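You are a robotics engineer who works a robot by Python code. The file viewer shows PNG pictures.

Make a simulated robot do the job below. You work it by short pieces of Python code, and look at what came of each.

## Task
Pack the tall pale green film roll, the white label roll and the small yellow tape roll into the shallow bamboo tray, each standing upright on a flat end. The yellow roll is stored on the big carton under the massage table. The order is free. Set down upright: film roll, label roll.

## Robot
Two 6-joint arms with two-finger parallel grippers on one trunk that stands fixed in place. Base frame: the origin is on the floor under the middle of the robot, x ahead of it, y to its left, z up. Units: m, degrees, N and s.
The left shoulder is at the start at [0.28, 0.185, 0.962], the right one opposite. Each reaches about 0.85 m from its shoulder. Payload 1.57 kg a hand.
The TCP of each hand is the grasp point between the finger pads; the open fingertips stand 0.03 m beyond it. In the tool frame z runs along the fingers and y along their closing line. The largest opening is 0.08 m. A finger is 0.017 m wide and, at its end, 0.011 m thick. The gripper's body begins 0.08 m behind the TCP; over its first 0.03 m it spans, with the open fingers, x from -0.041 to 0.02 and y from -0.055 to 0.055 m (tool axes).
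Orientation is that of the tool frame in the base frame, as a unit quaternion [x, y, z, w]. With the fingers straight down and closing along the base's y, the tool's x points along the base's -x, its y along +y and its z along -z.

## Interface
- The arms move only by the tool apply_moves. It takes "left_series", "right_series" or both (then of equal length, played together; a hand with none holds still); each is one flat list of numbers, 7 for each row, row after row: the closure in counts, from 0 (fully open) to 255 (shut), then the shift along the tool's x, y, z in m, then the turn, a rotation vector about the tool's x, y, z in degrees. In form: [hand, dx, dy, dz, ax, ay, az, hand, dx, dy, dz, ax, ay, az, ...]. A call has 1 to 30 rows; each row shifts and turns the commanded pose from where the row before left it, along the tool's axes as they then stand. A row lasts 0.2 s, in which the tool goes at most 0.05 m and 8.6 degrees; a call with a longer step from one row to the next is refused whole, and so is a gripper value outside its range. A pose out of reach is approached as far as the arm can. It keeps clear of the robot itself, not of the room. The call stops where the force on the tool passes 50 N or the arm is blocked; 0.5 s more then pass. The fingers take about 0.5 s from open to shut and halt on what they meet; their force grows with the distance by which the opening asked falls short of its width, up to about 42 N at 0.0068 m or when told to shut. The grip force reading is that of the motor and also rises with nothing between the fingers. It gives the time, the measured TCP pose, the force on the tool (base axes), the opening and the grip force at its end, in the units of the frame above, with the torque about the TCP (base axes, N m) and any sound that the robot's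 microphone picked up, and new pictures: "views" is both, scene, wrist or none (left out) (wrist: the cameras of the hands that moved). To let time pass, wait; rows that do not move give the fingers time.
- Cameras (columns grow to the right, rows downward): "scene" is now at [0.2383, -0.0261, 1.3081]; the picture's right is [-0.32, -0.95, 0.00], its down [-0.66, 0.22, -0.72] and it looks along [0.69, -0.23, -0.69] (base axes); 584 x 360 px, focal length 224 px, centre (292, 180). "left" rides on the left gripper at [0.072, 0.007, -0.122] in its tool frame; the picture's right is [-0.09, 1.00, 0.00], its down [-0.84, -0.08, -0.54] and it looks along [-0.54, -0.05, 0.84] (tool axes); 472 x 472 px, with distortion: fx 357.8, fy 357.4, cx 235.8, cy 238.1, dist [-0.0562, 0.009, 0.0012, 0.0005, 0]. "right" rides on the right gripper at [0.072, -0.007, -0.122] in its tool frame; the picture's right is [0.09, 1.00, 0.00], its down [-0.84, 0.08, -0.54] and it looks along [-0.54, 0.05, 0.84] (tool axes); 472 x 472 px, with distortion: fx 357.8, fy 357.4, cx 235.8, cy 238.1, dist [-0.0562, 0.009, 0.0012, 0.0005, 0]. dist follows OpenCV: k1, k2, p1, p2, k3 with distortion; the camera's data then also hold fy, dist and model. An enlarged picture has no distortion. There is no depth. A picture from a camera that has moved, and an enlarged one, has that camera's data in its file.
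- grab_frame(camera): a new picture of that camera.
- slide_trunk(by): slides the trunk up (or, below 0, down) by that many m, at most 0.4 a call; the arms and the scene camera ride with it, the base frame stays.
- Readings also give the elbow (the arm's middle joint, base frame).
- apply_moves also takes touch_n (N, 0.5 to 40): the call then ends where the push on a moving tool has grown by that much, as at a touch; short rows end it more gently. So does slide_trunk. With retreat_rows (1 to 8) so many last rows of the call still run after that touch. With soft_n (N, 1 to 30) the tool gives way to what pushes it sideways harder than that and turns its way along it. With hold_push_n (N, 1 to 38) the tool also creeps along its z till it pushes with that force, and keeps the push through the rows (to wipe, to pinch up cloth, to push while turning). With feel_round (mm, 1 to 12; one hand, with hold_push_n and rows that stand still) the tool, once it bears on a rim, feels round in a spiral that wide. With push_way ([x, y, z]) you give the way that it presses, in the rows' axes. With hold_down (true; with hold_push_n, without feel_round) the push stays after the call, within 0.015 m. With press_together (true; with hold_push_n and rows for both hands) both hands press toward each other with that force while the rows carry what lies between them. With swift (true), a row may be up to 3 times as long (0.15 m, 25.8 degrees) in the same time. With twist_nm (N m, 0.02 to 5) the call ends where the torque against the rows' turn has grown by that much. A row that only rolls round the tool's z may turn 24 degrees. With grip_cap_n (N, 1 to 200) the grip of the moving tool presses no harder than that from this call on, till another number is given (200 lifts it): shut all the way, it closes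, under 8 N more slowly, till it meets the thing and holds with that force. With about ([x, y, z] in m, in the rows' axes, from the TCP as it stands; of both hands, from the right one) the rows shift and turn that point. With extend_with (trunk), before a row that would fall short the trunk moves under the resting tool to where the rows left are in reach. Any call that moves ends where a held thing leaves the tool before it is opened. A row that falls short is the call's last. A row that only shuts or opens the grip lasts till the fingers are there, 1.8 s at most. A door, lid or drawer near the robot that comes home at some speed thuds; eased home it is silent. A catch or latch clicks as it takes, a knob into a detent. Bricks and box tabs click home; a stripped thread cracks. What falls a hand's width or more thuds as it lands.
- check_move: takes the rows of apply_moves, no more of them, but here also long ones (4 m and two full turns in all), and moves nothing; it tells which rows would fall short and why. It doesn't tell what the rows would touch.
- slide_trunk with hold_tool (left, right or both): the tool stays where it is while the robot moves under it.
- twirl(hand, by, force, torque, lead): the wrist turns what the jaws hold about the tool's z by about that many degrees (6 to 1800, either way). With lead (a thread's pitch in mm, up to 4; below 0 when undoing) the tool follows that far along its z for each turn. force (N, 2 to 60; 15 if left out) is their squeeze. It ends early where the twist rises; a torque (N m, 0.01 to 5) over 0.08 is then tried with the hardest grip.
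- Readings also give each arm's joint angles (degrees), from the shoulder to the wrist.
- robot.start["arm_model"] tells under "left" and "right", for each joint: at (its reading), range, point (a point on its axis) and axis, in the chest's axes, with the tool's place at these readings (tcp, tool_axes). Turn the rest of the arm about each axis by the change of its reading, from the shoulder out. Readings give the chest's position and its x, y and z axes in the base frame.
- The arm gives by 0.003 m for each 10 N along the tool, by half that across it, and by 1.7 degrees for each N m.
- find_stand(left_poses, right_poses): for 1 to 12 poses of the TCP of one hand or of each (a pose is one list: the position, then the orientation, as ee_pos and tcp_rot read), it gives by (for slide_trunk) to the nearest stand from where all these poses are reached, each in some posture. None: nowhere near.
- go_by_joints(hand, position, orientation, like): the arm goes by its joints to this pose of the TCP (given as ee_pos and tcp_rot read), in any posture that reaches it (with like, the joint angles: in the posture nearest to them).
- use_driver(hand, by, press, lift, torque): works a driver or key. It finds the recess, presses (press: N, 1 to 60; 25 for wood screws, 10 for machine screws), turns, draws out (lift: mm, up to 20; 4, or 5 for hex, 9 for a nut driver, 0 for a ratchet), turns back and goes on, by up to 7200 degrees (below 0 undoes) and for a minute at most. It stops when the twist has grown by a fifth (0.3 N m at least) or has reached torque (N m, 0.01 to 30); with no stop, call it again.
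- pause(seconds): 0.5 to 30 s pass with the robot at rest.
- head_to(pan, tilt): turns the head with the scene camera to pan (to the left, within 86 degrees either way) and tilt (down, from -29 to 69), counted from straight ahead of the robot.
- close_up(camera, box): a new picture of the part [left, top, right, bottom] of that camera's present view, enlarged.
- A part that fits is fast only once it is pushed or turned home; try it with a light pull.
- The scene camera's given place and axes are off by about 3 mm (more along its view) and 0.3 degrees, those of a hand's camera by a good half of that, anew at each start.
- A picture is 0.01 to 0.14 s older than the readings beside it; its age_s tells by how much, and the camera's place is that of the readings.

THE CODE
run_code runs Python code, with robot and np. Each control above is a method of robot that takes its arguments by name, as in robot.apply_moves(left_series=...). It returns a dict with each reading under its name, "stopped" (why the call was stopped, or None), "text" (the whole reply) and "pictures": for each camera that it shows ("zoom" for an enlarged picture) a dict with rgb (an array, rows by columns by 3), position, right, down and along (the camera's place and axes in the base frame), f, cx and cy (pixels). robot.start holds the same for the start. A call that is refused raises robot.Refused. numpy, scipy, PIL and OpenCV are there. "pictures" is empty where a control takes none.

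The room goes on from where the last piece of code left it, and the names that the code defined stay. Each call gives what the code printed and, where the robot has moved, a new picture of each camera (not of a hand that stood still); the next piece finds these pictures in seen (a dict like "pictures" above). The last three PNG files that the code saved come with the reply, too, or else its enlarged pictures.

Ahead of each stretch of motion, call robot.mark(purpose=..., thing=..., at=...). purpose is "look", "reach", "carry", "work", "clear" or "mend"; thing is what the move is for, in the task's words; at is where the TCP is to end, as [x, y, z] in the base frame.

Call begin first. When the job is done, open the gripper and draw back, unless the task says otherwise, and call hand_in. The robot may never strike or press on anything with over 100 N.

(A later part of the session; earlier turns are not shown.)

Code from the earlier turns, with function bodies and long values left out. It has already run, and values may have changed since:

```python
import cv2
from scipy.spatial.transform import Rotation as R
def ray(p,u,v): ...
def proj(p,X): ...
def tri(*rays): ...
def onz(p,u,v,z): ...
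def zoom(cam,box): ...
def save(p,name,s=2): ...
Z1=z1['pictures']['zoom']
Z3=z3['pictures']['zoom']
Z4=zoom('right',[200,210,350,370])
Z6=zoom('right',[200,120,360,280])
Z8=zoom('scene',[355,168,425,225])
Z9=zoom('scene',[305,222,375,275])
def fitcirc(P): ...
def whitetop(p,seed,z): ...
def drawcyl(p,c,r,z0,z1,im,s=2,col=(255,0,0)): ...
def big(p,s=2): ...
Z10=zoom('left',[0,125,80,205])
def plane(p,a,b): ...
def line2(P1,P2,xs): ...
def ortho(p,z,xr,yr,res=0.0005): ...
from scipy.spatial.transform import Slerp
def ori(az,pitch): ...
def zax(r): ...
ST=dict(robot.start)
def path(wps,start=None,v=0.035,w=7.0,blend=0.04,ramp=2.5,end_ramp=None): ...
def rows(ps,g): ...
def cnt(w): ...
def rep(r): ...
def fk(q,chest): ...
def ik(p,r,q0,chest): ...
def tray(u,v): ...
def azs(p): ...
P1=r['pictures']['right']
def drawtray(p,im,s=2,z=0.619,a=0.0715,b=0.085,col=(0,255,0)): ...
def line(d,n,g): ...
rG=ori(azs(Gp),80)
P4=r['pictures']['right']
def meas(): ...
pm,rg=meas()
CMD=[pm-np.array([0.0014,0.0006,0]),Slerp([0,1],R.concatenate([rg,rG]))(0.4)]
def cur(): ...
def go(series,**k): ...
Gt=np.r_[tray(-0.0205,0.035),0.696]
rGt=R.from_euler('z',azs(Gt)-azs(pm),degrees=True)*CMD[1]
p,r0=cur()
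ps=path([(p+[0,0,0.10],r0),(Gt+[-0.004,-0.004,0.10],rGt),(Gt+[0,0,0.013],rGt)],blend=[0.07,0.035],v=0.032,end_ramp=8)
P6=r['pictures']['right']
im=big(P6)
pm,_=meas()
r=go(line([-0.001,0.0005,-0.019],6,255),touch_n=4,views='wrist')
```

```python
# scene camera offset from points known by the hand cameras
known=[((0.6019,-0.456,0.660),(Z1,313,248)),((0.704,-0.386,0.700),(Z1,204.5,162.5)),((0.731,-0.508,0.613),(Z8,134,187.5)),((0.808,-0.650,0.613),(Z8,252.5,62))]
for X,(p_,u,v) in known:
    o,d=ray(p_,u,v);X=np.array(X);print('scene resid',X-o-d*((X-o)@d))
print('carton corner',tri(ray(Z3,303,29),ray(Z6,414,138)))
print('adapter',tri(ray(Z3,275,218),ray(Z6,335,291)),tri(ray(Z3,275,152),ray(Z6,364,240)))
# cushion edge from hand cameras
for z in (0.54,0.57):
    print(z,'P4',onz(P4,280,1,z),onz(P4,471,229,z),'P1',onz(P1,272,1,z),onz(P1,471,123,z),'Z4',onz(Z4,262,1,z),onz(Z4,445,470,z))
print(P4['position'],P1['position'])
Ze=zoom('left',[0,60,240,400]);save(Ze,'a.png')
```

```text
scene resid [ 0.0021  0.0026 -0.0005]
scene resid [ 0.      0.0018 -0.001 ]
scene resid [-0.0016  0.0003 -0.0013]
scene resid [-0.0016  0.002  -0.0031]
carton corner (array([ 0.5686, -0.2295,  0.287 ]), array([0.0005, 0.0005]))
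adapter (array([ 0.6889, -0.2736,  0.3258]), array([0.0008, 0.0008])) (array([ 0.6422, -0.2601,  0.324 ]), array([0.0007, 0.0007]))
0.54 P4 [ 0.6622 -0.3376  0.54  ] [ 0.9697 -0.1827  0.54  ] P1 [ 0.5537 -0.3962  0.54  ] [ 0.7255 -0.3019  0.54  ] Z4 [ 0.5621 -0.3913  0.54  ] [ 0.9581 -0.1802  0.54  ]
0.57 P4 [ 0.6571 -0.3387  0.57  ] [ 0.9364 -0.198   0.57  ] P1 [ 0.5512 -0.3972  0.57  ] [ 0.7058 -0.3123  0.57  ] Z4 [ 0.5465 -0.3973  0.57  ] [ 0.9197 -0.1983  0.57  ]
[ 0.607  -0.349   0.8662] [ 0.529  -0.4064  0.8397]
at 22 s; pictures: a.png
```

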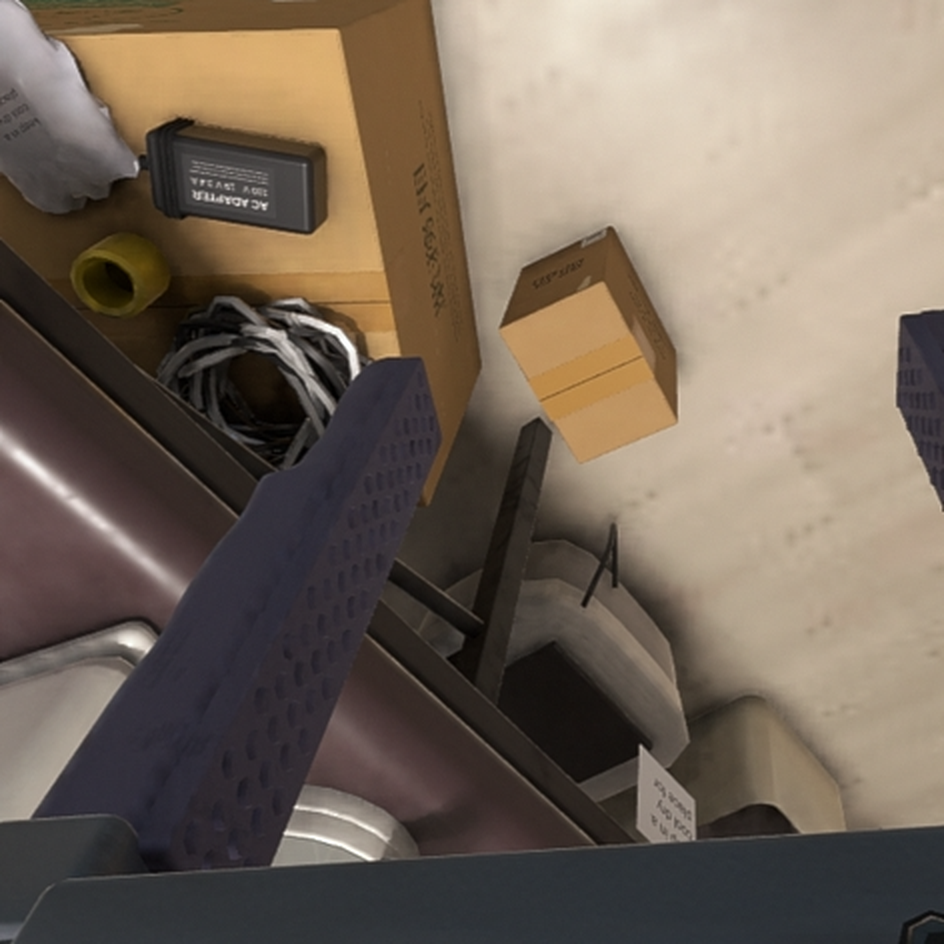

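```python
def gam(p,s=2,g=0.5): return (255*(big(p,s)/255.)**g).astype(np.uint8)
Zf=zoom('left',[20,160,190,330]);save(gam(Zf),'a.png',1)
Zg=zoom('scene',[265,190,345,245]);save(gam(Zg),'b.png',1)
```

```text
at 22 s; pictures: a.png, b.png
```

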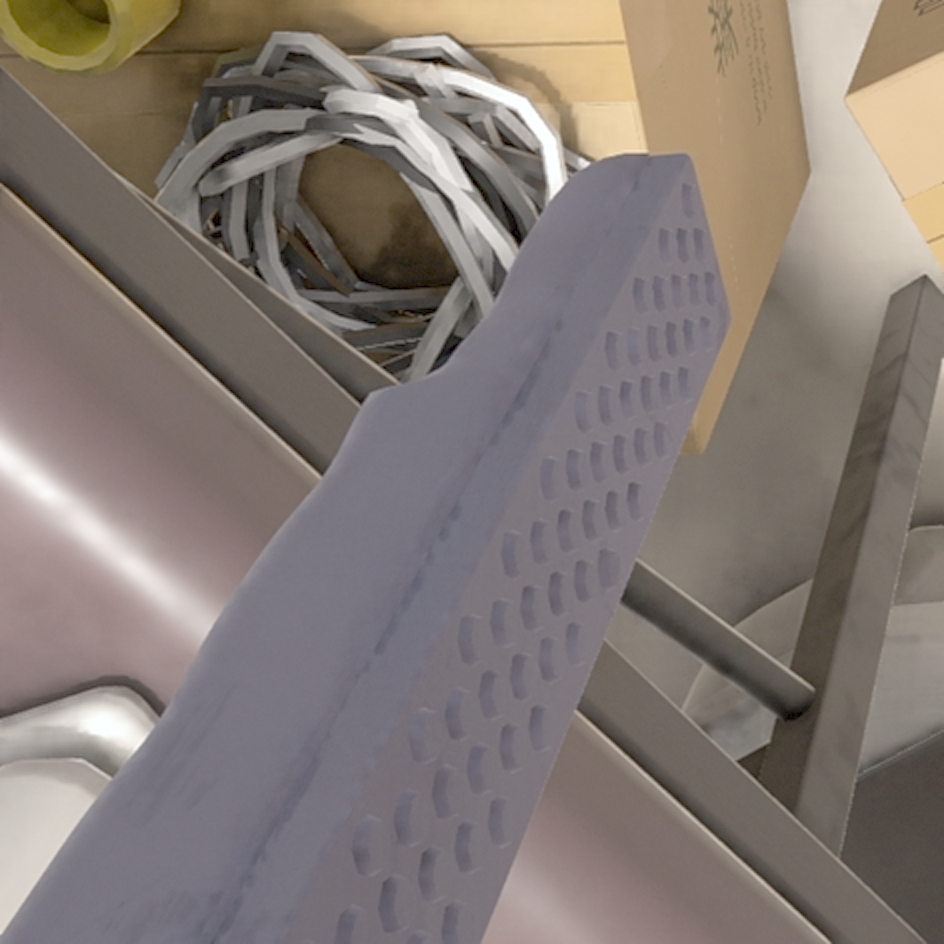

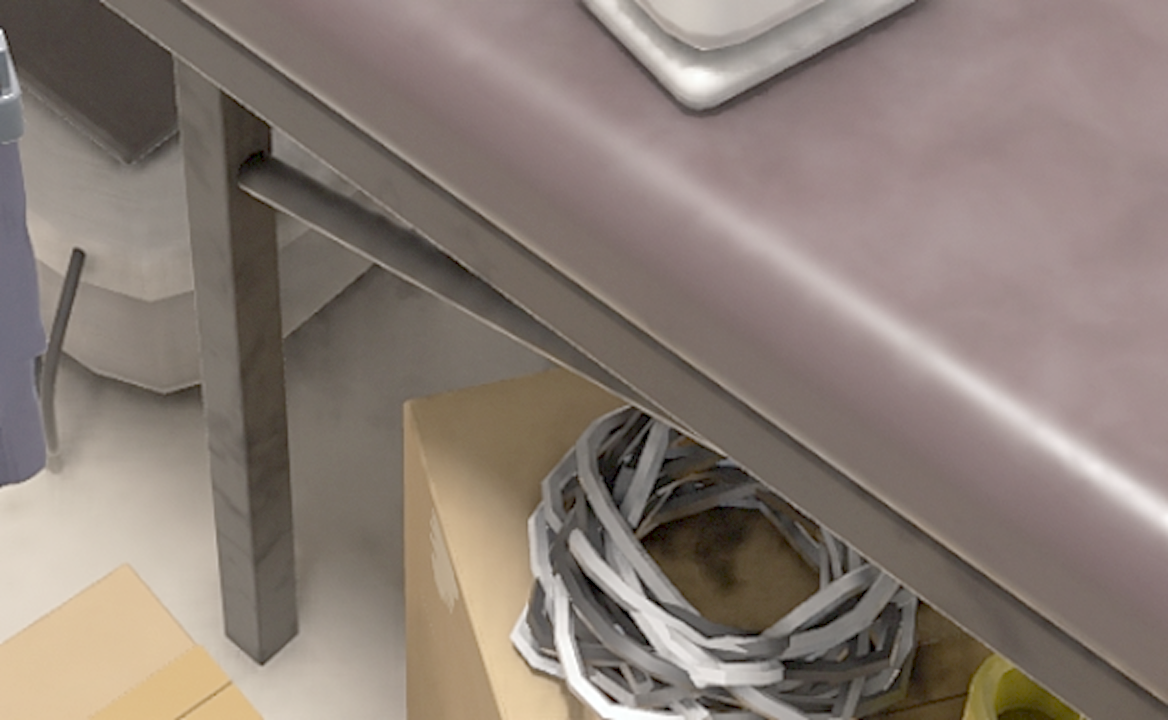

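```python
E0=np.array([0.5537,-0.3962]);EA=np.array([np.cos(np.radians(28.7)),np.sin(np.radians(28.7))]);EN=np.array([EA[1],-EA[0]])
def tl(X): X=np.atleast_2d(X);return np.c_[(X[:,:2]-E0)@EA,(X[:,:2]-E0)@EN,X[:,2]]
B,e=tri(ray(Zf,798/2,702/2),ray(Zg,255/2,173/2));print('brace end',B,e,tl(B))
Lg,e=tri(ray(Zf,925/2,277/2),ray(Zg,262/2,664/2));print('leg foot',Lg,e,tl(Lg))
ins=tl(B)[0,1]-0.006
def onins(p,u,v,ins):
    o,d=ray(p,u,v);return o+d*(ins-(o[:2]-E0)@EN)/(d[:2]@EN)
for p_,uv in ((Zf,(812,685)),(Zf,(638,560)),(Zf,(398,378)),(Zf,(130,182)),(Zg,(243,190)),(Zg,(660,420))): print(tl(onins(p_,uv[0]/2,uv[1]/2,ins)))
Yc=np.array([0.711,-0.4245]);print('yellow',tl(np.r_[Yc,0.33]))
im=gam(Z10,2,0.7);drawcyl(Z10,Yc,0.025,0.289,0.333,im);save(im,'a.png',1)
im=gam(Z9,2,0.7);drawcyl(Z9,Yc,0.025,0.289,0.333,im);save(im,'b.png',1)
```

```text
brace end [ 1.0173 -0.2144  0.3734] [0.0018 0.0018] [[0.4939 0.0631 0.3734]]
leg foot [ 1.028  -0.2074 -0.0203] [0.0021 0.0021] [[ 0.5067  0.0621 -0.0203]]
[[0.4947 0.0571 0.3684]]
[[0.3964 0.0571 0.3908]]
[[0.2817 0.0571 0.4125]]
[[0.1782 0.0571 0.435 ]]
[[0.4948 0.0571 0.3642]]
[[0.2733 0.0571 0.4125]]
yellow [[0.1244 0.1004 0.33  ]]
at 22 s; pictures: a.png, b.png
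```

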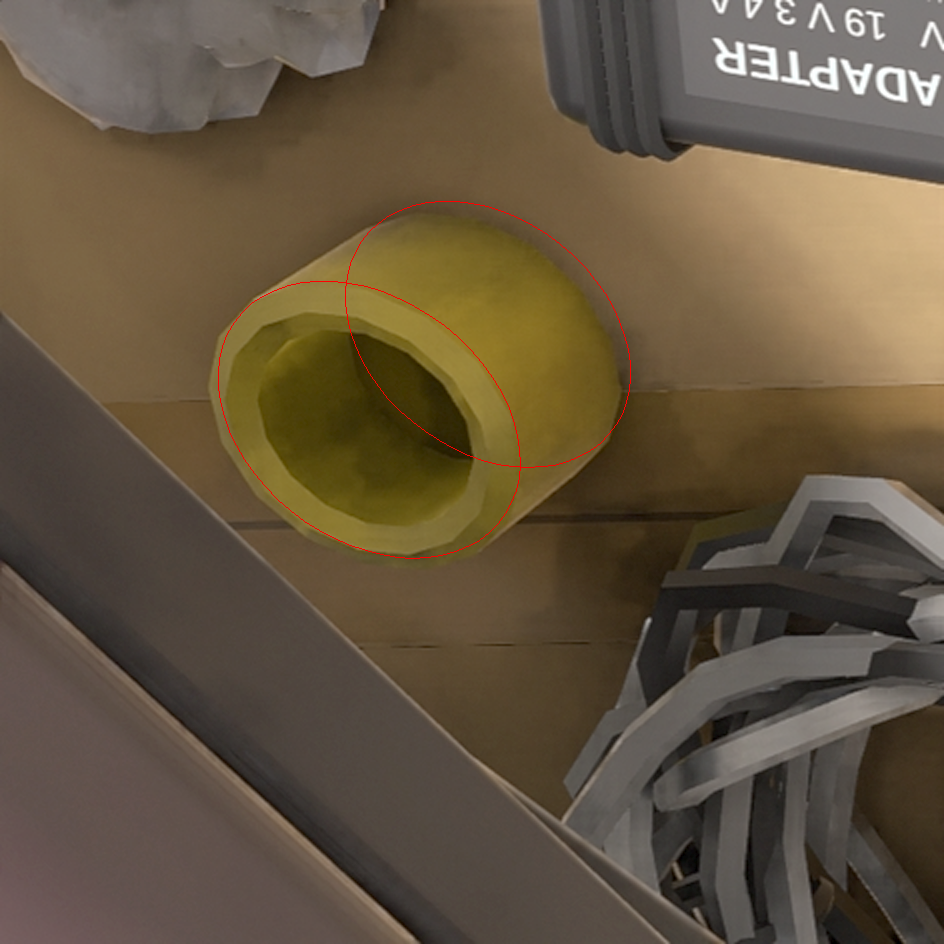

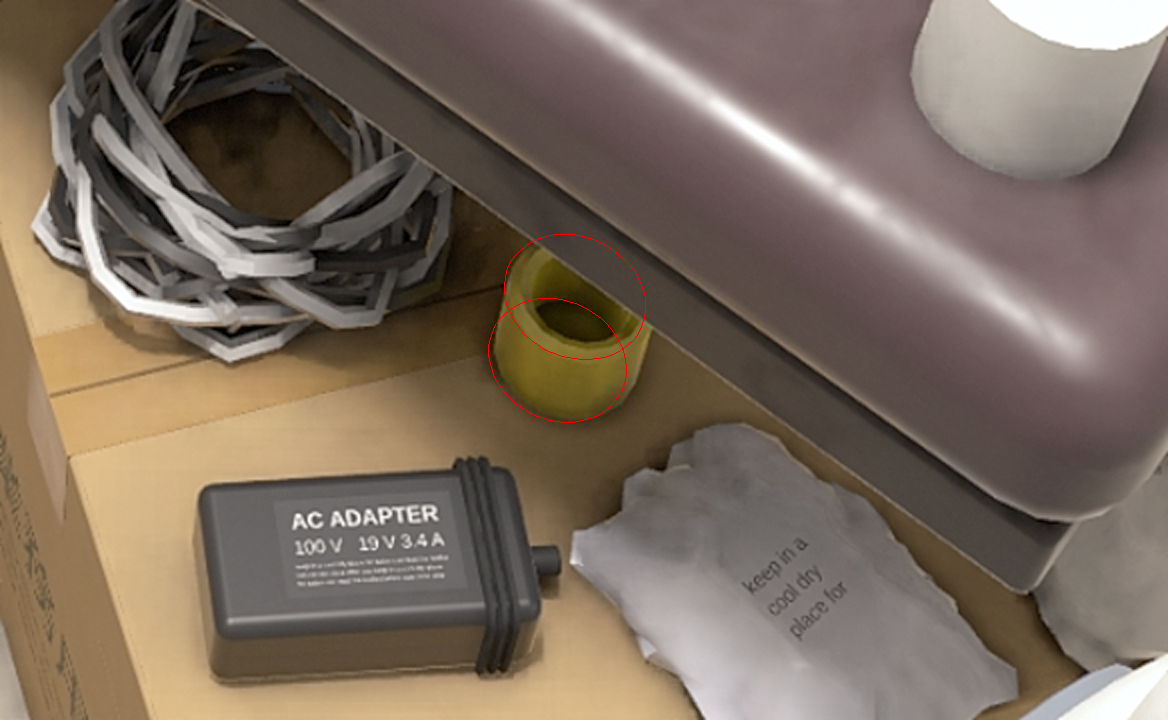

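```python
def boxpts(x,y,z,st=0.008):
    g=[np.linspace(a,b,max(2,int((b-a)/st)+1)) for a,b in(x,y,z)]
    P=np.array(np.meshgrid(*g)).reshape(3,-1).T
    m=np.zeros(len(P),bool)
    for i,(a,b) in enumerate((x,y,z)): m|=np.isclose(P[:,i],a)|np.isclose(P[:,i],b)
    return P[m]
def handparts(w):
    f=np.vstack([boxpts((-.0085,.0085),(w/2,w/2+.011),(0,.03)),boxpts((-.011,.011),(w/2,w/2+.015),(-.08,0))])
    return {'fing':np.vstack([f,f*[1,-1,1]]),'body':np.vstack([boxpts((-.041,.02),(-.055,.055),(-.115,-.08)),boxpts((-.037,.037),(-.04,.04),(-.26,-.115))]),
            'cam':np.vstack([R.from_euler('y',-33,degrees=True).apply(boxpts((-.014,.014),(-.014,.014),(-.026,.002)))+[.072,-.007,-.122],boxpts((.03,.072),(-.012,.002),(-.14,-.125))])}
def dbox(P,lo,hi):
    q=np.maximum(np.array(lo)-P,P-np.array(hi));return np.linalg.norm(np.maximum(q,0),axis=1)+np.minimum(q.max(1),0)
def loc(P,c,a):
    a=np.radians(a);d=P[:,:2]-c;return np.c_[d@[np.cos(a),np.sin(a)],d@[-np.sin(a),np.cos(a)],P[:,2]]
def dcyl(P,c,r,z1):
    q=np.c_[np.linalg.norm(P[:,:2]-c,axis=1)-r,P[:,2]-z1];return np.linalg.norm(np.maximum(q,0),axis=1)+np.minimum(q.max(1),0)
def dseg(P,a,b):
    a,b=np.array(a),np.array(b);t=np.clip((P-a)@(b-a)/((b-a)@(b-a)),0,1);return np.linalg.norm(P-a-t[:,None]*(b-a),axis=1)
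OB={'cushion':lambda P:dbox(tl(P),(-.06,0,.528),(1.7,.6,.601)),'frame':lambda P:dbox(tl(P),(-.058,.007,.5),(1.7,.6,.53)),
 'brace':lambda P:np.minimum(dseg(tl(P),(.495,.063,.373),(-.05,.063,.492)),dseg(tl(P),(.48,.048,.39),(-.05,.048,.508)))-.009,
 'adapter':lambda P:dbox(loc(P,(.654,-.319),76),(-.058,-.028,0),(.056,.028,.329)),
 'coil':lambda P:dcyl(P,(.813,-.342),.083,.335),'bag':lambda P:dbox(P,(.53,-.52,0),(.662,-.392,.32)),
 'carton':lambda P:P[:,2]-.289,'box':lambda P:dbox(loc(P,(.8075,-.3124),17),(-.005,-.12,.6),(.12,.005,.79)),
 'white':lambda P:np.maximum(dcyl(P,(.7285,-.5815),.0275,.666),.6-P[:,2]),'green':lambda P:np.maximum(dcyl(P,(.7105,-.650),.035,.706),.6-P[:,2])}
def audit(ps,w,show=True,q0=None):
    q=np.array(ST['right_joint angles']) if q0 is None else q0;ch=np.array(ST['chest position'])
    for i,(p,r_) in enumerate(ps):
        q,e=ik(p,r_,q,ch);J=fk(q,ch)[2];res=[]
        parts={k:(p+r_.apply(v),0) for k,v in handparts(w[i] if np.ndim(w) else w).items()}
        parts['fore']=(np.linspace(J[5],J[4],12),np.linspace(.045,.055,12));parts['upper']=(np.vstack([np.linspace(J[4],J[3],6),np.linspace(J[3],J[1],12)]),.06)
        for k,(P,rad) in parts.items():
            for o,f in OB.items(): res.append(((f(P)-rad).min(),k,o))
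        res.sort()
        print(p.round(3),q.round(0),'e%.0f'%e,' '.join('%s/%s %.0f'%(k,o,d*1000) for d,k,o in res[:5]))
    return q
Yc=np.array([0.7115,-0.425])
for az,pt in((-30,35),(-33,37),(-38,37),(-30,40),(-45,42)):
    rY=ori(az,pt);Yp=np.r_[Yc,0.319]-0.014*zax(rY);print(az,pt)
    audit([(Yp-d*zax(rY),rY) for d in (0,0.04,0.08,0.12)],0.066,q0=np.array([30,130,0,40,0,-45,0.]))
```

```text
-30 35
[ 0.702 -0.419  0.327] [ 28. 125.   0.  53.   2. -52.  -0.] e0 fing/coil 1 fing/bag 5 fing/carton 14 fing/adapter 18 fore/cushion 19
[ 0.673 -0.403  0.35 ] [ 28. 119.   0.  69.   2. -63.   0.] e0 fing/bag 9 fing/coil 17 fing/adapter 18 fore/cushion 28 body/brace 31
[ 0.645 -0.386  0.373] [ 28. 115.  -0.  82.   2. -72.   1.] e0 fing/adapter 21 body/frame 28 fing/bag 29 body/brace 34 fore/cushion 43
[ 0.616 -0.37   0.396] [ 28. 112.  -0.  92.   2. -80.   1.] e0 body/frame 24 body/cushion 41 fing/adapter 43 body/brace 44 fing/bag 52
-33 37
[ 0.702 -0.419  0.327] [ 27. 123.  -0.  54.   7. -50.  -0.] e0 fing/coil 1 fing/bag 5 fing/carton 14 fore/cushion 20 fing/adapter 22
[ 0.675 -0.402  0.351] [ 26. 117.   0.  70.   7. -61.   1.] e0 fing/bag 8 fing/coil 15 fing/adapter 22 body/brace 28 body/frame 29
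[ 0.649 -0.384  0.376] [ 25. 113.   0.  83.   7. -69.   2.] e0 body/frame 23 fing/adapter 24 fing/bag 31 body/brace 32 fing/coil 45
[ 0.622 -0.367  0.4  ] [ 24. 110.   0.  94.   8. -77.   4.] e0 body/frame 21 body/cushion 37 body/brace 43 fing/adapter 46 fing/frame 52
-38 37
[ 0.703 -0.418  0.327] [ 23. 123.  -0.  53.  15. -50.  -1.] e0 fing/coil 2 fing/bag 4 fing/carton 14 fing/adapter 24 cam/adapter 26
[ 0.678 -0.398  0.351] [ 22. 117.  -0.  70.  15. -60.   2.] e0 fing/bag 7 fing/coil 12 fing/adapter 24 body/brace 32 body/frame 34
[ 0.652 -0.379  0.376] [ 20. 113.  -0.  82.  16. -68.   5.] e0 fing/adapter 27 body/frame 27 fing/bag 31 body/brace 36 fing/coil 40
[ 0.627 -0.359  0.4  ] [ 17. 110.  -0.  93.  17. -75.   8.] e0 body/frame 27 body/cushion 44 fing/adapter 46 body/brace 52 fing/bag 55
-30 40
[ 0.702 -0.42   0.328] [ 28. 121.  -0.  56.   2. -48.  -0.] e0 fing/coil 1 fing/bag 7 fore/cushion 9 fing/carton 13 body/frame 15
[ 0.676 -0.404  0.354] [ 28. 115.   0.  73.   2. -58.   0.] e0 fing/bag 10 body/frame 15 fing/coil 17 body/brace 17 fore/cushion 19
[ 0.649 -0.389  0.379] [ 28. 111.   0.  85.   2. -66.   1.] e0 body/frame 15 body/brace 19 fing/adapter 27 body/cushion 29 fing/bag 34
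[ 0.623 -0.374  0.405] [ 28. 107.   0.  96.   2. -74.   1.] e0 body/frame 6 body/cushion 21 body/brace 28 fing/frame 38 fing/brace 48
-45 42
[ 0.704 -0.418  0.328] [ 20. 120.  -0.  55.  27. -43.  -3.] e0 fing/coil 2 fing/bag 3 fing/carton 13 cam/adapter 20 body/frame 24
[ 0.683 -0.397  0.355] [ 18. 113.  -0.  71.  25. -52.   3.] e0 fing/coil 9 fing/bag 9 body/frame 24 body/brace 24 fing/adapter 34
[ 0.662 -0.376  0.382] [ 15. 108.  -0.  84.  26. -59.   7.] e0 body/frame 17 body/brace 27 fing/coil 33 fing/bag 36 fing/adapter 36
[ 0.641 -0.355  0.409] [ 12. 104.  -0.  95.  27. -64.  11.] e0 body/frame 18 body/cushion 32 fing/frame 48 body/brace 49 fing/adapter 53
at 22 s; pictures: none, as the robot has not moved
```

```python
def azp(r_):
    M=r_.as_matrix();return np.degrees(np.arctan2(-M[0,1],M[1,1])),np.degrees(np.arcsin(-M[2,2]))
def inpl(p,pitch,off=0): return (np.array(p,float),ori(azs(p)+off,pitch))
rY=ori(-36,36);Yp=np.r_[Yc,0.319]-0.014*zax(rY);Ypre=Yp-0.075*zax(rY)
p,r0=cur();print(azp(r0),azs(p))
ps=path([(p-0.105*zax(r0),r0),inpl((0.63,-0.26,0.73),62),inpl((0.595,-0.285,0.415),37,-5),(Ypre,rY)],blend=[0.05,0.09,0.06],v=0.042,end_ramp=4)
ps=[(a,ori(azs(a),azp(b)[1])) if (i>2 and a[2]>0.66) else (a,b) for i,(a,b) in enumerate(ps)]
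print(len(ps));audit(ps,0.08)
n=len(ps)-1
g=np.interp(np.arange(n),[0,n-9,n-5,n],[0,0,cnt(0.064),cnt(0.064)])
sY=rows(ps,g)
print(robot.check_move(right_series=sY[:210])['text'])
```

```text
(np.float64(-47.4856022643815), np.float64(80.22251566231516)) -47.2925740892553
26
[ 0.709 -0.65   0.694] [47. 72. -0. 48. -0. 51.  0.] e0 fing/green 4 fing/white 8 fing/cushion 62 body/green 64 body/white 104
[ 0.708 -0.649  0.702] [47. 71.  0. 49. -0. 51.  0.] e0 fing/green 4 fing/white 8 fing/cushion 70 body/green 72 body/white 112
[ 0.705 -0.646  0.726] [47. 67.  0. 52. -0. 51.  0.] e0 fing/green 4 fing/white 29 fing/cushion 94 body/green 96 body/white 135
[ 0.701 -0.639  0.765] [47. 61.  0. 56. -0. 53.  0.] e0 fing/green 30 fing/white 68 fing/cushion 133 body/green 135 body/white 175
[ 0.693 -0.612  0.789] [46. 54.  0. 67. -0. 49.  0.] e0 fing/green 54 fing/white 92 fing/cushion 157 body/green 163 fing/box 178
[ 0.686 -0.576  0.787] [44. 47.  0. 82. -0. 39.  0.] e0 fing/green 57 fing/white 91 fing/cushion 155 fing/box 156 body/green 166
[ 0.679 -0.537  0.78 ] [41. 42.  0. 94. -0. 30.  0.] e0 fing/green 68 fing/white 94 fing/box 136 fing/cushion 148 body/box 155
[ 0.672 -0.498  0.773] [ 38.  38.   0. 104.  -0.  21.   0.] e0 fing/green 91 fing/white 96 fing/box 127 fing/cushion 141 body/box 143
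[ 0.665 -0.459  0.766] [ 35.  35.   0. 113.  -0.  13.   0.] e0 fing/white 108 fing/green 122 fing/box 123 fing/cushion 134 body/box 138
[ 0.659 -0.42   0.759] [ 32.  33.   0. 121.  -0.   5.   0.] e0 fing/box 118 fing/cushion 127 fing/white 127 body/box 134 fing/green 155
[ 0.652 -0.381  0.752] [ 28.  32.   0. 128.   1.  -3.  -1.] e0 fing/box 115 fing/cushion 120 body/box 131 fing/white 154 fing/green 191
[ 0.645 -0.342  0.745] [ 23.  31.   0. 135.   0. -10.  -0.] e0 fing/cushion 113 fing/box 118 body/box 139 fing/frame 184 fing/white 184
[ 0.637 -0.305  0.731] [ 19.  33.   0. 140.   0. -20.  -0.] e0 fing/cushion 99 fing/box 136 body/box 158 fing/frame 171 body/cushion 197
[ 0.63  -0.278  0.703] [ 15.  40.   0. 144.   0. -33.   0.] e0 fing/cushion 76 fing/frame 147 fing/box 154 body/cushion 175 body/box 177
[ 0.623 -0.267  0.666] [ 13.  50.   0. 145.   0. -49.   0.] e0 fing/cushion 50 fing/frame 114 body/cushion 145 fing/box 164 fing/brace 168
[ 0.618 -0.268  0.626] [ 12.  62.   0. 143.   3. -61.   1.] e0 fing/cushion 28 fing/frame 80 body/cushion 116 fing/brace 136 fing/box 165
[ 0.614 -0.271  0.586] [ 12.  73.   0. 139.   4. -71.   2.] e0 fing/cushion 26 fing/frame 51 body/cushion 91 fing/brace 105 body/frame 143
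[ 0.61  -0.275  0.546] [ 12.  83.   0. 133.   5. -78.   3.] e0 fing/cushion 26 fing/frame 33 body/cushion 69 fing/brace 81 body/frame 117
[ 0.605 -0.278  0.507] [ 12.  92.   0. 126.   6. -83.   4.] e0 fing/frame 33 fing/cushion 39 body/cushion 64 fing/brace 65 body/frame 94
[ 0.601 -0.281  0.467] [ 12. 101.   0. 117.   7. -86.   5.] e0 fing/frame 51 fing/cushion 63 fing/brace 67 body/cushion 68 body/frame 78
[ 0.603 -0.293  0.429] [ 13. 109.   0. 106.   8. -88.   6.] e0 body/cushion 66 fing/frame 69 body/frame 71 fing/adapter 75 fing/brace 78
[ 0.615 -0.319  0.401] [ 16. 112.   0.  97.   9. -82.   5.] e0 fing/adapter 48 body/frame 51 fing/bag 60 body/cushion 61 fing/frame 73
[ 0.632 -0.346  0.387] [ 19. 113.   0.  90.  10. -76.   5.] e0 fing/adapter 34 body/frame 37 fing/bag 43 body/cushion 54 body/brace 56
[ 0.644 -0.367  0.379] [ 21. 114.   0.  85.  11. -72.   4.] e0 fing/adapter 25 body/frame 32 fing/bag 34 body/brace 43 fing/coil 46
[ 0.651 -0.379  0.373] [ 21. 114.   0.  82.  12. -69.   4.] e0 fing/adapter 25 fing/bag 29 body/frame 29 fing/coil 36 body/brace 38
[ 0.653 -0.383  0.371] [ 22. 114.   0.  81.  12. -69.   4.] e0 fing/adapter 26 fing/bag 27 body/frame 30 fing/coil 34 body/brace 37
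every row is in reach
at 22 s; pictures: scene
```

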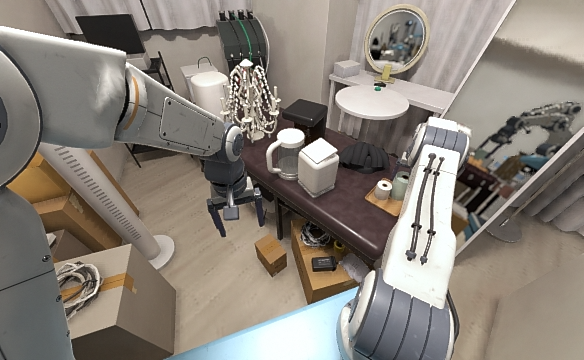

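```python
Ypre=Yp-0.095*zax(rY)
p,r0=cur()
ps=path([(p-0.105*zax(r0),r0),inpl((0.655,-0.235,0.72),68),inpl((0.60,-0.27,0.42),38,-6),(Ypre,rY)],blend=[0.05,0.09,0.06],v=0.042,ramp=3.5,end_ramp=4)
ps=[(a,ori(azs(a),azp(b)[1])) if (i>2 and a[2]>0.66) else (a,b) for i,(a,b) in enumerate(ps)]
print(len(ps));audit(ps[10:],0.08,q0=np.array([30,35,0,120,0,5,0.]))
n=len(ps)-1
g=np.interp(np.arange(n),[0,n-9,n-5,n],[0,0,cnt(0.064),cnt(0.064)])
sY=rows(ps,g)
c=robot.check_move(right_series=sY)['text'];print(c)
if 'every row' in c:
    robot.mark(purpose='clear',thing='tall pale green film roll',at=p.tolist())
    r=go([0,0,0,0,0,0,0],views='wrist')
```

```text
26
[ 0.671 -0.389  0.75 ] [ 27.  35.   0. 120.  -0.   8.   0.] e0 fing/box 100 body/box 110 fing/cushion 118 fing/white 139 fing/green 179
[ 0.667 -0.348  0.742] [ 23.  34.   0. 126.  -1.   2.   1.] e0 fing/box 98 body/box 109 fing/cushion 110 fing/white 171 fing/frame 181
[ 0.663 -0.308  0.733] [ 18.  34.   0. 130.   0.  -4.  -0.] e0 fing/cushion 101 fing/box 114 body/box 125 fing/frame 172 body/cushion 202
[ 0.657 -0.272  0.715] [ 13.  36.   0. 135.   0. -12.  -0.] e0 fing/cushion 85 fing/box 135 body/box 141 fing/frame 156 body/cushion 188
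[ 0.649 -0.249  0.682] [ 10.  43.   0. 138.   0. -27.   0.] e0 fing/cushion 64 fing/frame 130 fing/box 140 body/box 158 body/cushion 162
[ 0.641 -0.244  0.642] [  8.  54.   0. 139.   3. -43.   0.] e0 fing/cushion 43 fing/frame 98 body/cushion 133 fing/box 148 fing/brace 160
[ 0.633 -0.249  0.601] [  8.  65.   0. 138.   4. -56.   1.] e0 fing/cushion 37 fing/frame 68 body/cushion 105 fing/brace 127 fing/box 156
[ 0.626 -0.254  0.561] [  8.  76.   0. 134.   5. -67.   3.] e0 fing/cushion 36 fing/frame 45 body/cushion 80 fing/brace 100 body/frame 132
[ 0.618 -0.258  0.52 ] [  8.  86.   0. 128.   6. -76.   4.] e0 fing/frame 42 fing/cushion 42 body/cushion 69 fing/brace 79 body/frame 107
[ 0.611 -0.263  0.48 ] [  8.  96.   0. 120.   8. -82.   6.] e0 fing/frame 54 fing/cushion 61 body/cushion 74 fing/brace 74 body/frame 88
[ 0.607 -0.274  0.442] [  9. 106.   0. 110.   9. -87.   7.] e0 fing/frame 69 body/cushion 74 fing/brace 79 body/frame 81 fing/cushion 83
[ 0.613 -0.301  0.412] [ 13. 110.   0. 101.  10. -83.   6.] e0 fing/adapter 58 body/frame 62 body/cushion 64 fing/frame 74 fing/bag 77
[ 0.624 -0.332  0.398] [ 17. 111.   0.  95.  11. -79.   6.] e0 body/frame 41 fing/adapter 44 fing/bag 53 body/cushion 56 fing/frame 67
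[ 0.633 -0.355  0.39 ] [ 19. 112.   0.  90.  12. -75.   6.] e0 body/frame 32 fing/adapter 36 fing/bag 45 body/cushion 50 body/brace 51
[ 0.638 -0.369  0.385] [ 20. 113.   0.  87.  13. -73.   5.] e0 body/frame 29 fing/adapter 31 fing/bag 40 body/brace 42 body/cushion 47
[ 0.64  -0.373  0.383] [ 21. 113.   0.  86.  13. -72.   5.] e0 body/frame 28 fing/adapter 30 fing/bag 39 body/brace 40 body/cushion 48
every row is in reach
t: 22.7
right_ee_pos: [0.7101, -0.6497, 0.6944]
right_tcp_rot: [0.4, 0.913, -0.035, 0.077]
right_force: [-0.7, 0.8, 0.3]
right_mean force: [-0.03, 0.09, -0.4]
right_torque: [0.01, 0.01, 0.02]
right_grip_width: 0.0799
right_grip_force: 0.1
right_joint angles: [47.2, 72.1, 0.0, 47.3, -0.2, 50.8, 0.2]
right_elbow: [0.4987, -0.421, 1.0301]
right joints allow a turn about the tool's z of: [170.0, -170.0]
trunk travel left (down, up): [-0.557, 0.433]
chest position: [0.2798, -0.0006, 0.9624]
chest axes: [[1.0, 0.0, -0.0001], [0.0, 1.0, 0.0001], [0.0001, -0.0001, 1.0]]
head pan, tilt: [-18.4, 43.7]
meas-cmd [ 0.0011  0.0001 -0.0001] [-0.0092  0.077  -0.1571]
at 23 s; pictures: scene, right
```

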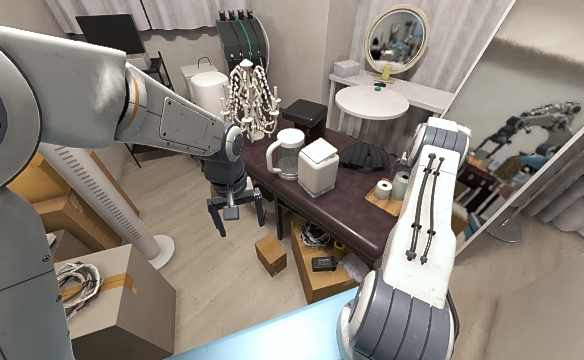

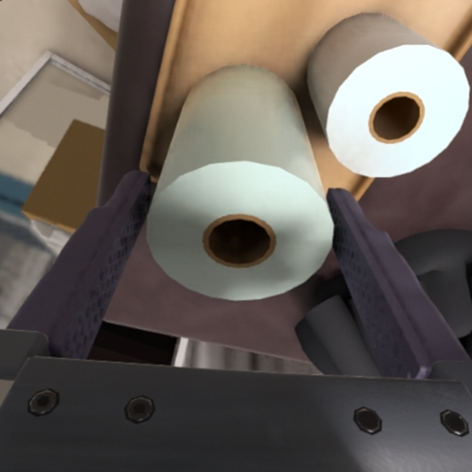

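```python
robot.mark(purpose='reach',thing='small yellow tape roll',at=Yp.tolist())
r=go(sY,views='both')
P7=r['pictures']['right']
Zh=zoom('right',[90,50,390,350]);im=gam(Zh,2,0.7);drawcyl(Zh,Yc,0.025,0.289,0.333,im);save(im,'a.png',1)
Zi=zoom('left',[0,0,240,240]);save(gam(Zi,2,0.7),'b.png',1)
Zj=zoom('scene',[290,160,450,300]);save(Zj,'c.png')
```

```text
t: 28.2
right_ee_pos: [0.6407, -0.3746, 0.3843]
right_tcp_rot: [0.277, 0.847, -0.141, 0.431]
right_force: [-0.2, -0.5, 0.3]
right_torque: [-0.02, 0.02, 0.03]
right_grip_width: 0.0639
right_grip_force: 0.0
right_joint angles: [21.1, 112.4, 0.0, 86.5, 12.8, -72.3, 5.1]
right_elbow: [0.5513, -0.2904, 0.8041]
right joints allow a turn about the tool's z of: [160.0, -170.0]
trunk travel left (down, up): [-0.557, 0.433]
chest position: [0.2798, -0.0006, 0.9624]
chest axes: [[1.0, 0.0, -0.0001], [0.0, 1.0, 0.0001], [0.0001, -0.0001, 1.0]]
head pan, tilt: [-18.4, 43.7]
meas-cmd [ 0.0006 -0.0015  0.0012] [0.2257 0.0318 0.1594]
at 28 s; pictures: scene, right, a.png, b.png, c.png
```

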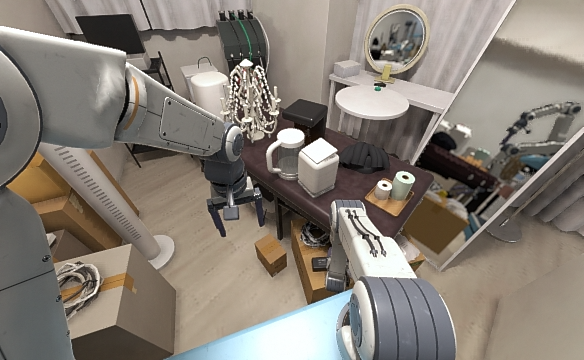

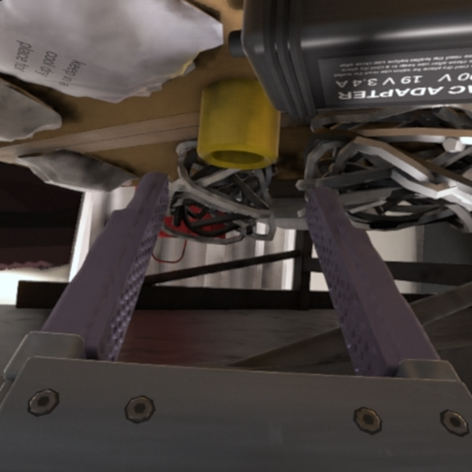

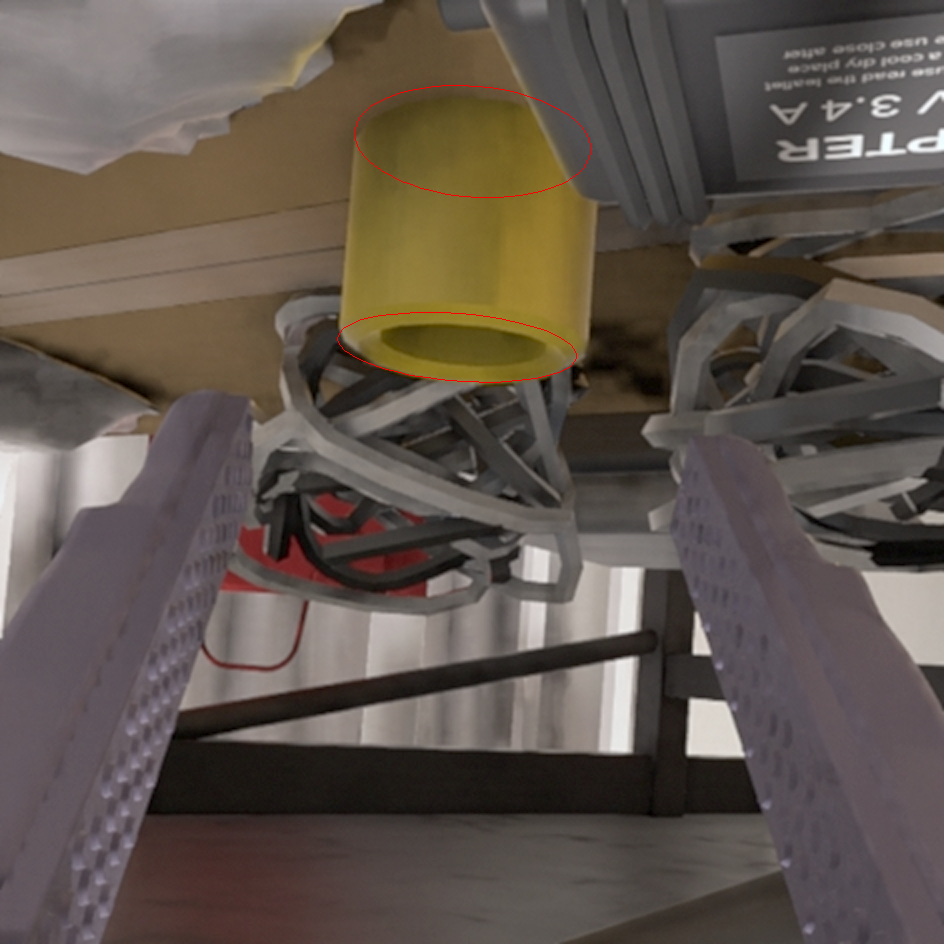

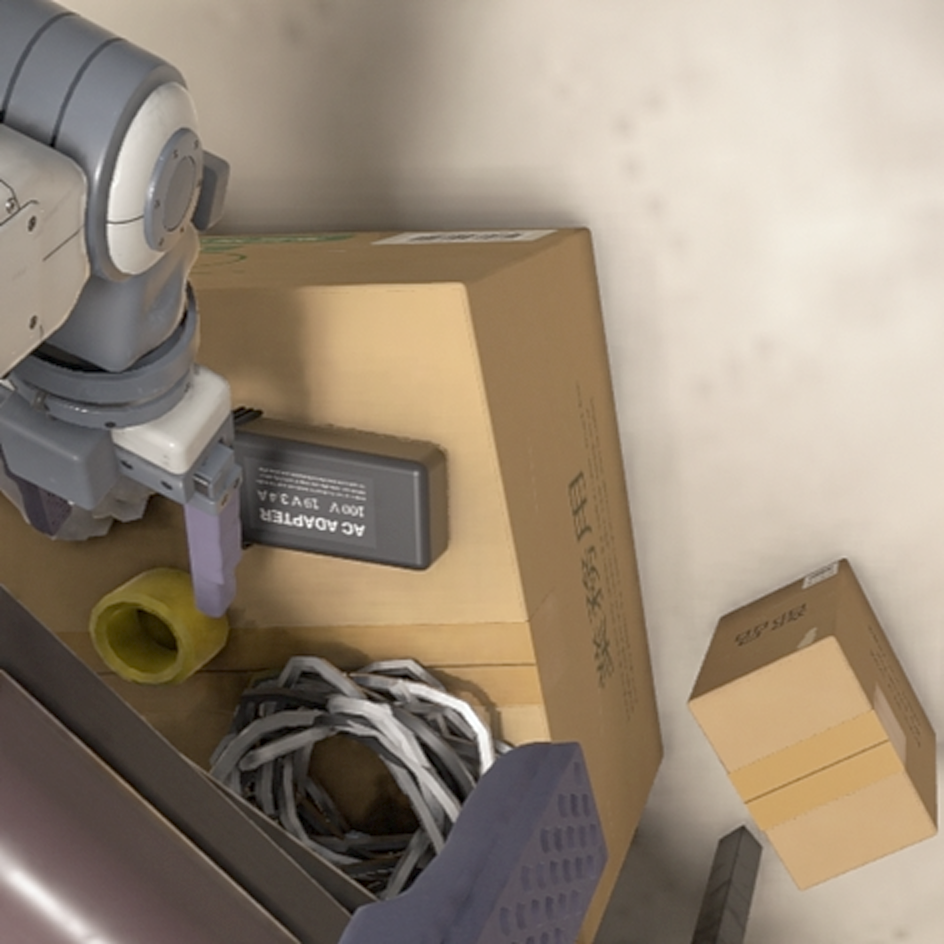

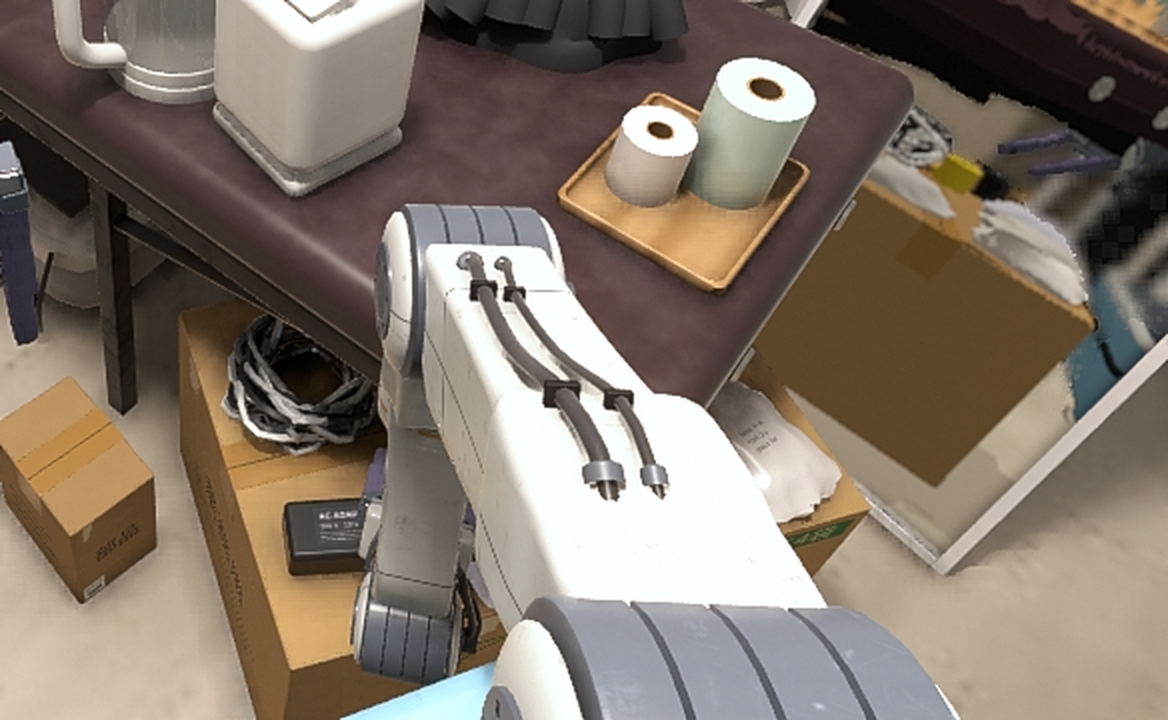

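```python
Zk=zoom('right',[190,200,470,400]);save(gam(Zk,2,0.5),'c.png',1)
print(tl(np.array(line2(plane(Zh,(560/2,943/2),(782/2,870/2)),plane(Zf,(130/2,182/2),(812/2,685/2)),[0.6,0.65,0.7,0.75,0.9]))))
print('yellow top',tri(ray(Zh,461/2,346/2),ray(Z10,357/2,430/2)))
print('adapter corner',tri(ray(Zh,697/2,222/2),ray(Z10,683/2,155/2)))
Yc=np.array([0.7125,-0.4247]);Yp=np.r_[Yc,0.319]-0.014*zax(rY)
for p_,n in((Zh,'a.png'),(Z10,'b.png')):
    im=gam(p_,2,0.7);drawcyl(p_,Yc,0.026,0.290,0.333,im)
    for s in(-1,1):
        uv=proj(p_,Yp+rY.apply(boxpts((-.0085,.0085),(.032,.043),(-.01,.03),0.004)*[1,s,1]))
        cv2.polylines(im,[cv2.convexHull(np.int32(uv*2))],True,(0,255,0),1)
    save(im,n,1)
```

```text
[[0.0218 0.0566 0.4686]
 [0.0786 0.0569 0.4563]
 [0.1355 0.0572 0.4439]
 [0.1923 0.0575 0.4315]
 [0.3628 0.0585 0.3944]]
yellow top (array([ 0.713 , -0.4264,  0.3321]), array([0.0014, 0.0014]))
adapter corner (array([ 0.6713, -0.3557,  0.3313]), array([0.0012, 0.0012]))
at 28 s; pictures: c.png, a.png, b.png
```

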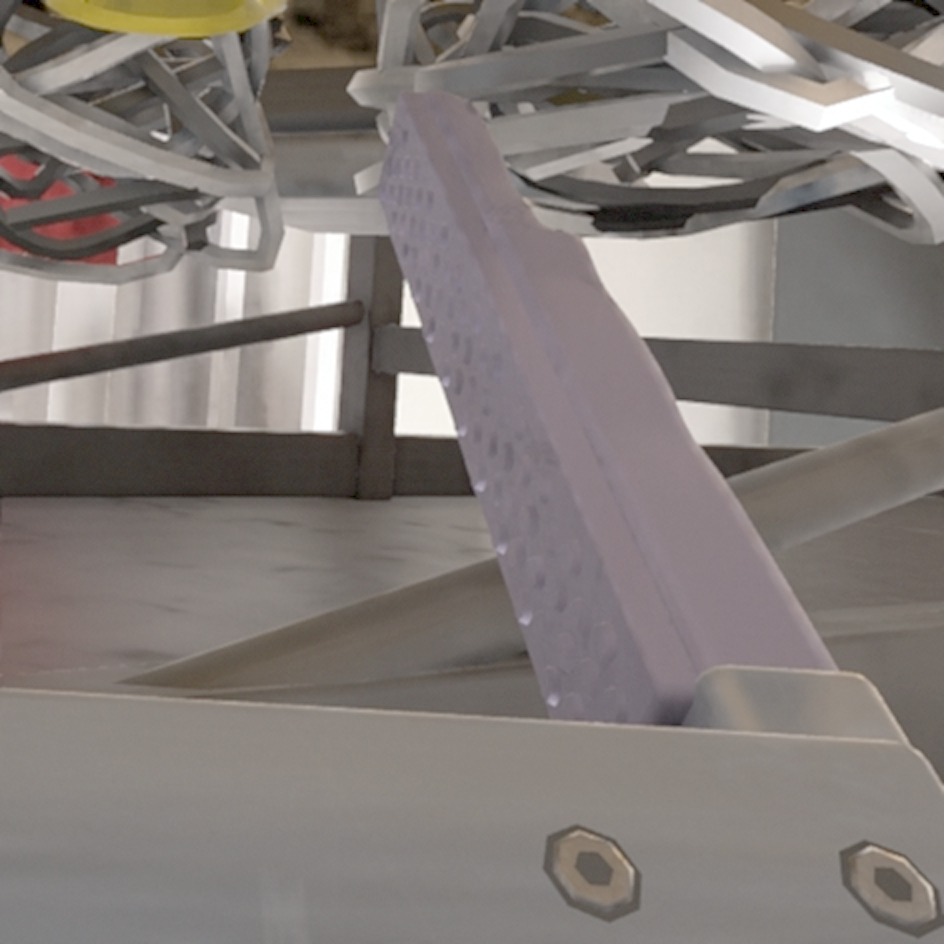

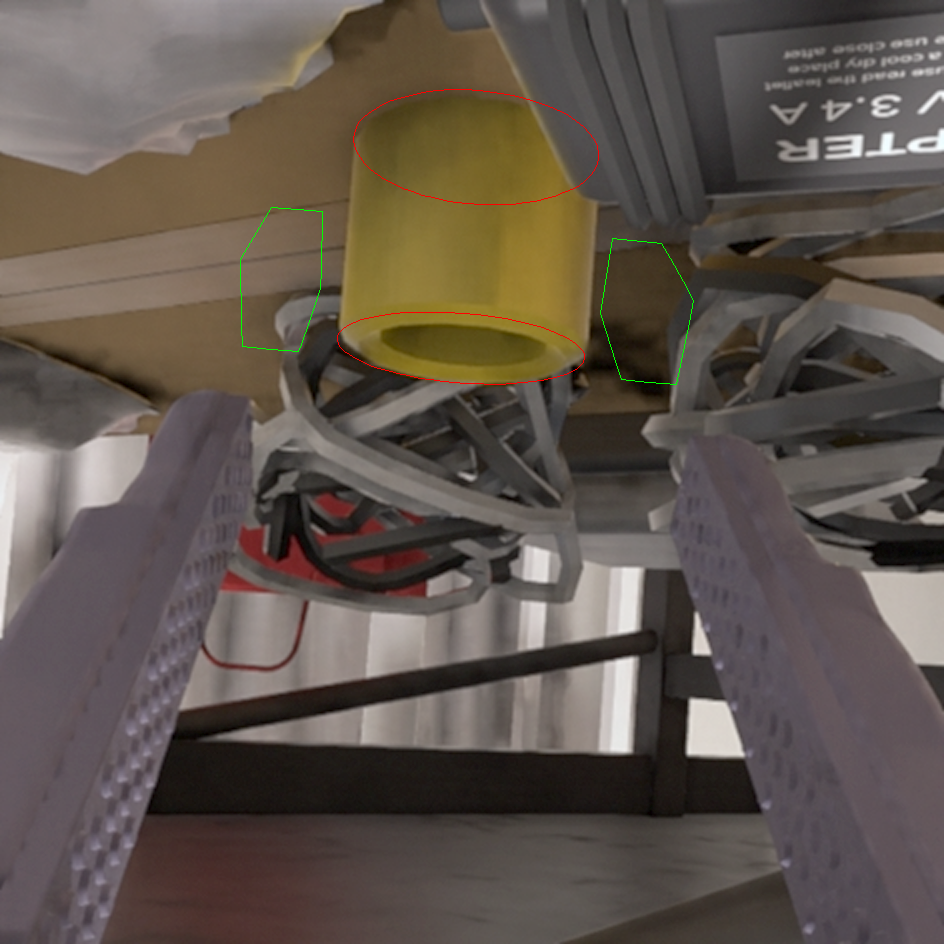

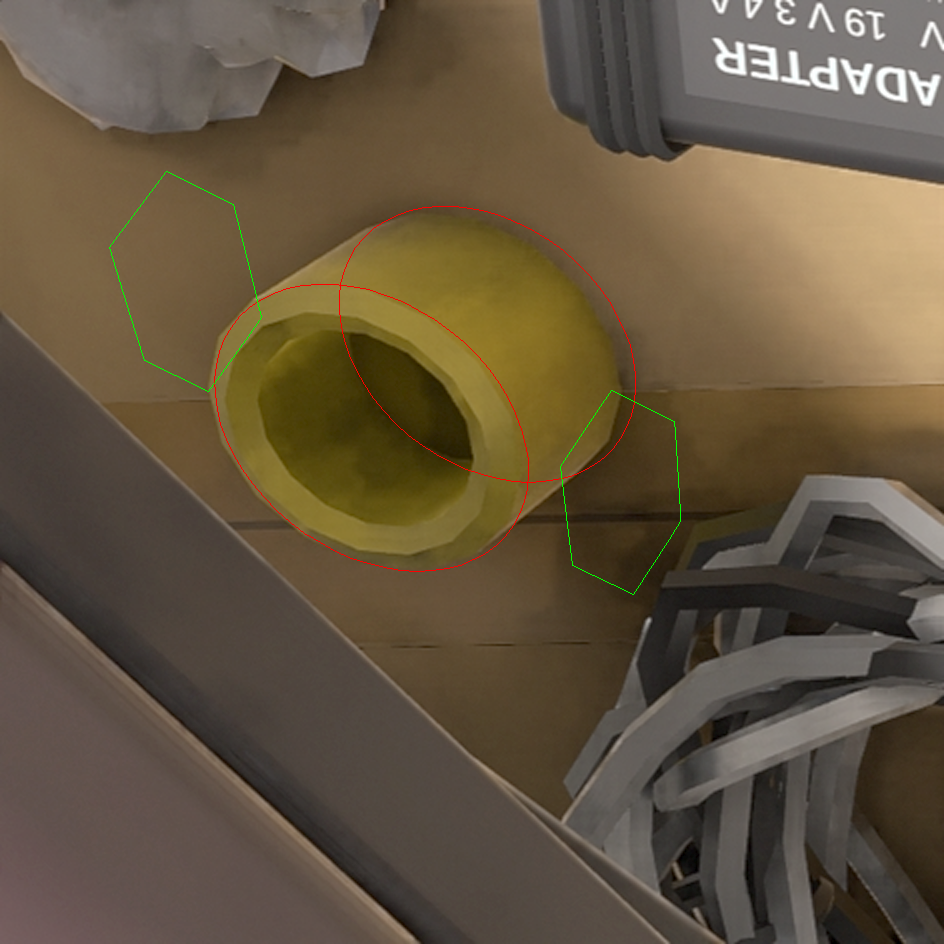

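```python
pm,rm=meas();im=gam(Zi,2,0.7)
import itertools
def drawbox(p_,im,lo,hi,col):
    C=np.array(list(itertools.product(*zip(lo,hi))));uv=np.int32(proj(p_,pm+rm.apply(C))*2)
    for i in range(8):
        for j in range(i):
            if (C[i]!=C[j]).sum()==1: cv2.line(im,tuple(map(int,uv[i])),tuple(map(int,uv[j])),col,1)
drawbox(Zi,im,(-.041,-.055,-.115),(.02,.055,-.08),(255,255,0));drawbox(Zi,im,(-.037,-.04,-.26),(.037,.04,-.115),(255,0,0));drawbox(Zi,im,(-.041,-.02,-.115),(-.02,.02,-.08),(0,255,255))
drawbox(Zi,im,(-.0085,.032,-.03),(.0085,.043,.03),(0,255,0));drawbox(Zi,im,(.06,-.02,-.145),(.09,.006,-.12),(255,0,255))
save(im,'a.png',1)
Yc=np.array([0.7128,-0.4252]);Yp=np.r_[Yc,0.3185]-0.014*zax(rY)
ps=path([(Yp,rY)],v=0.018,ramp=2,end_ramp=3);audit(ps,0.064)
```

```text
[ 0.64  -0.374  0.384] [ 21. 113.   0.  86.  13. -72.   5.] e0 body/frame 27 fing/adapter 30 fing/bag 39 body/brace 39 body/cushion 47
[ 0.643 -0.376  0.381] [ 21. 113.  -0.  85.  13. -72.   5.] e0 body/frame 27 fing/adapter 28 fing/bag 36 body/brace 38 body/cushion 48
[ 0.652 -0.382  0.373] [ 22. 114.  -0.  81.  12. -69.   4.] e0 fing/adapter 25 body/frame 28 fing/bag 29 body/brace 36 fing/coil 40
[ 0.663 -0.39   0.363] [ 22. 116.  -0.  76.  12. -65.   3.] e0 fing/bag 18 fing/adapter 25 fing/coil 27 body/brace 33 body/frame 35
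[ 0.675 -0.398  0.353] [ 23. 118.  -0.  70.  12. -62.   2.] e0 fing/bag 9 fing/coil 16 fing/adapter 22 body/brace 32 body/frame 35
[ 0.686 -0.406  0.342] [ 24. 120.  -0.  64.  12. -58.   1.] e0 fing/coil 8 fing/bag 9 fing/adapter 22 fing/carton 29 body/brace 33
[ 0.696 -0.413  0.334] [ 24. 122.  -0.  58.  12. -54.  -0.] e0 fing/coil 4 fing/bag 5 fing/carton 20 fing/adapter 22 fore/cushion 30
[ 0.702 -0.417  0.328] [ 24. 124.   0.  54.  12. -52.  -1.] e0 fing/coil 2 fing/bag 5 fing/carton 15 fing/adapter 22 fore/cushion 28
[ 0.704 -0.419  0.327] [ 24. 124.   0.  52.  12. -51.  -1.] e0 fing/coil 1 fing/bag 4 fing/carton 13 fing/adapter 22 cam/adapter 27
at 28 s; pictures: a.png
```

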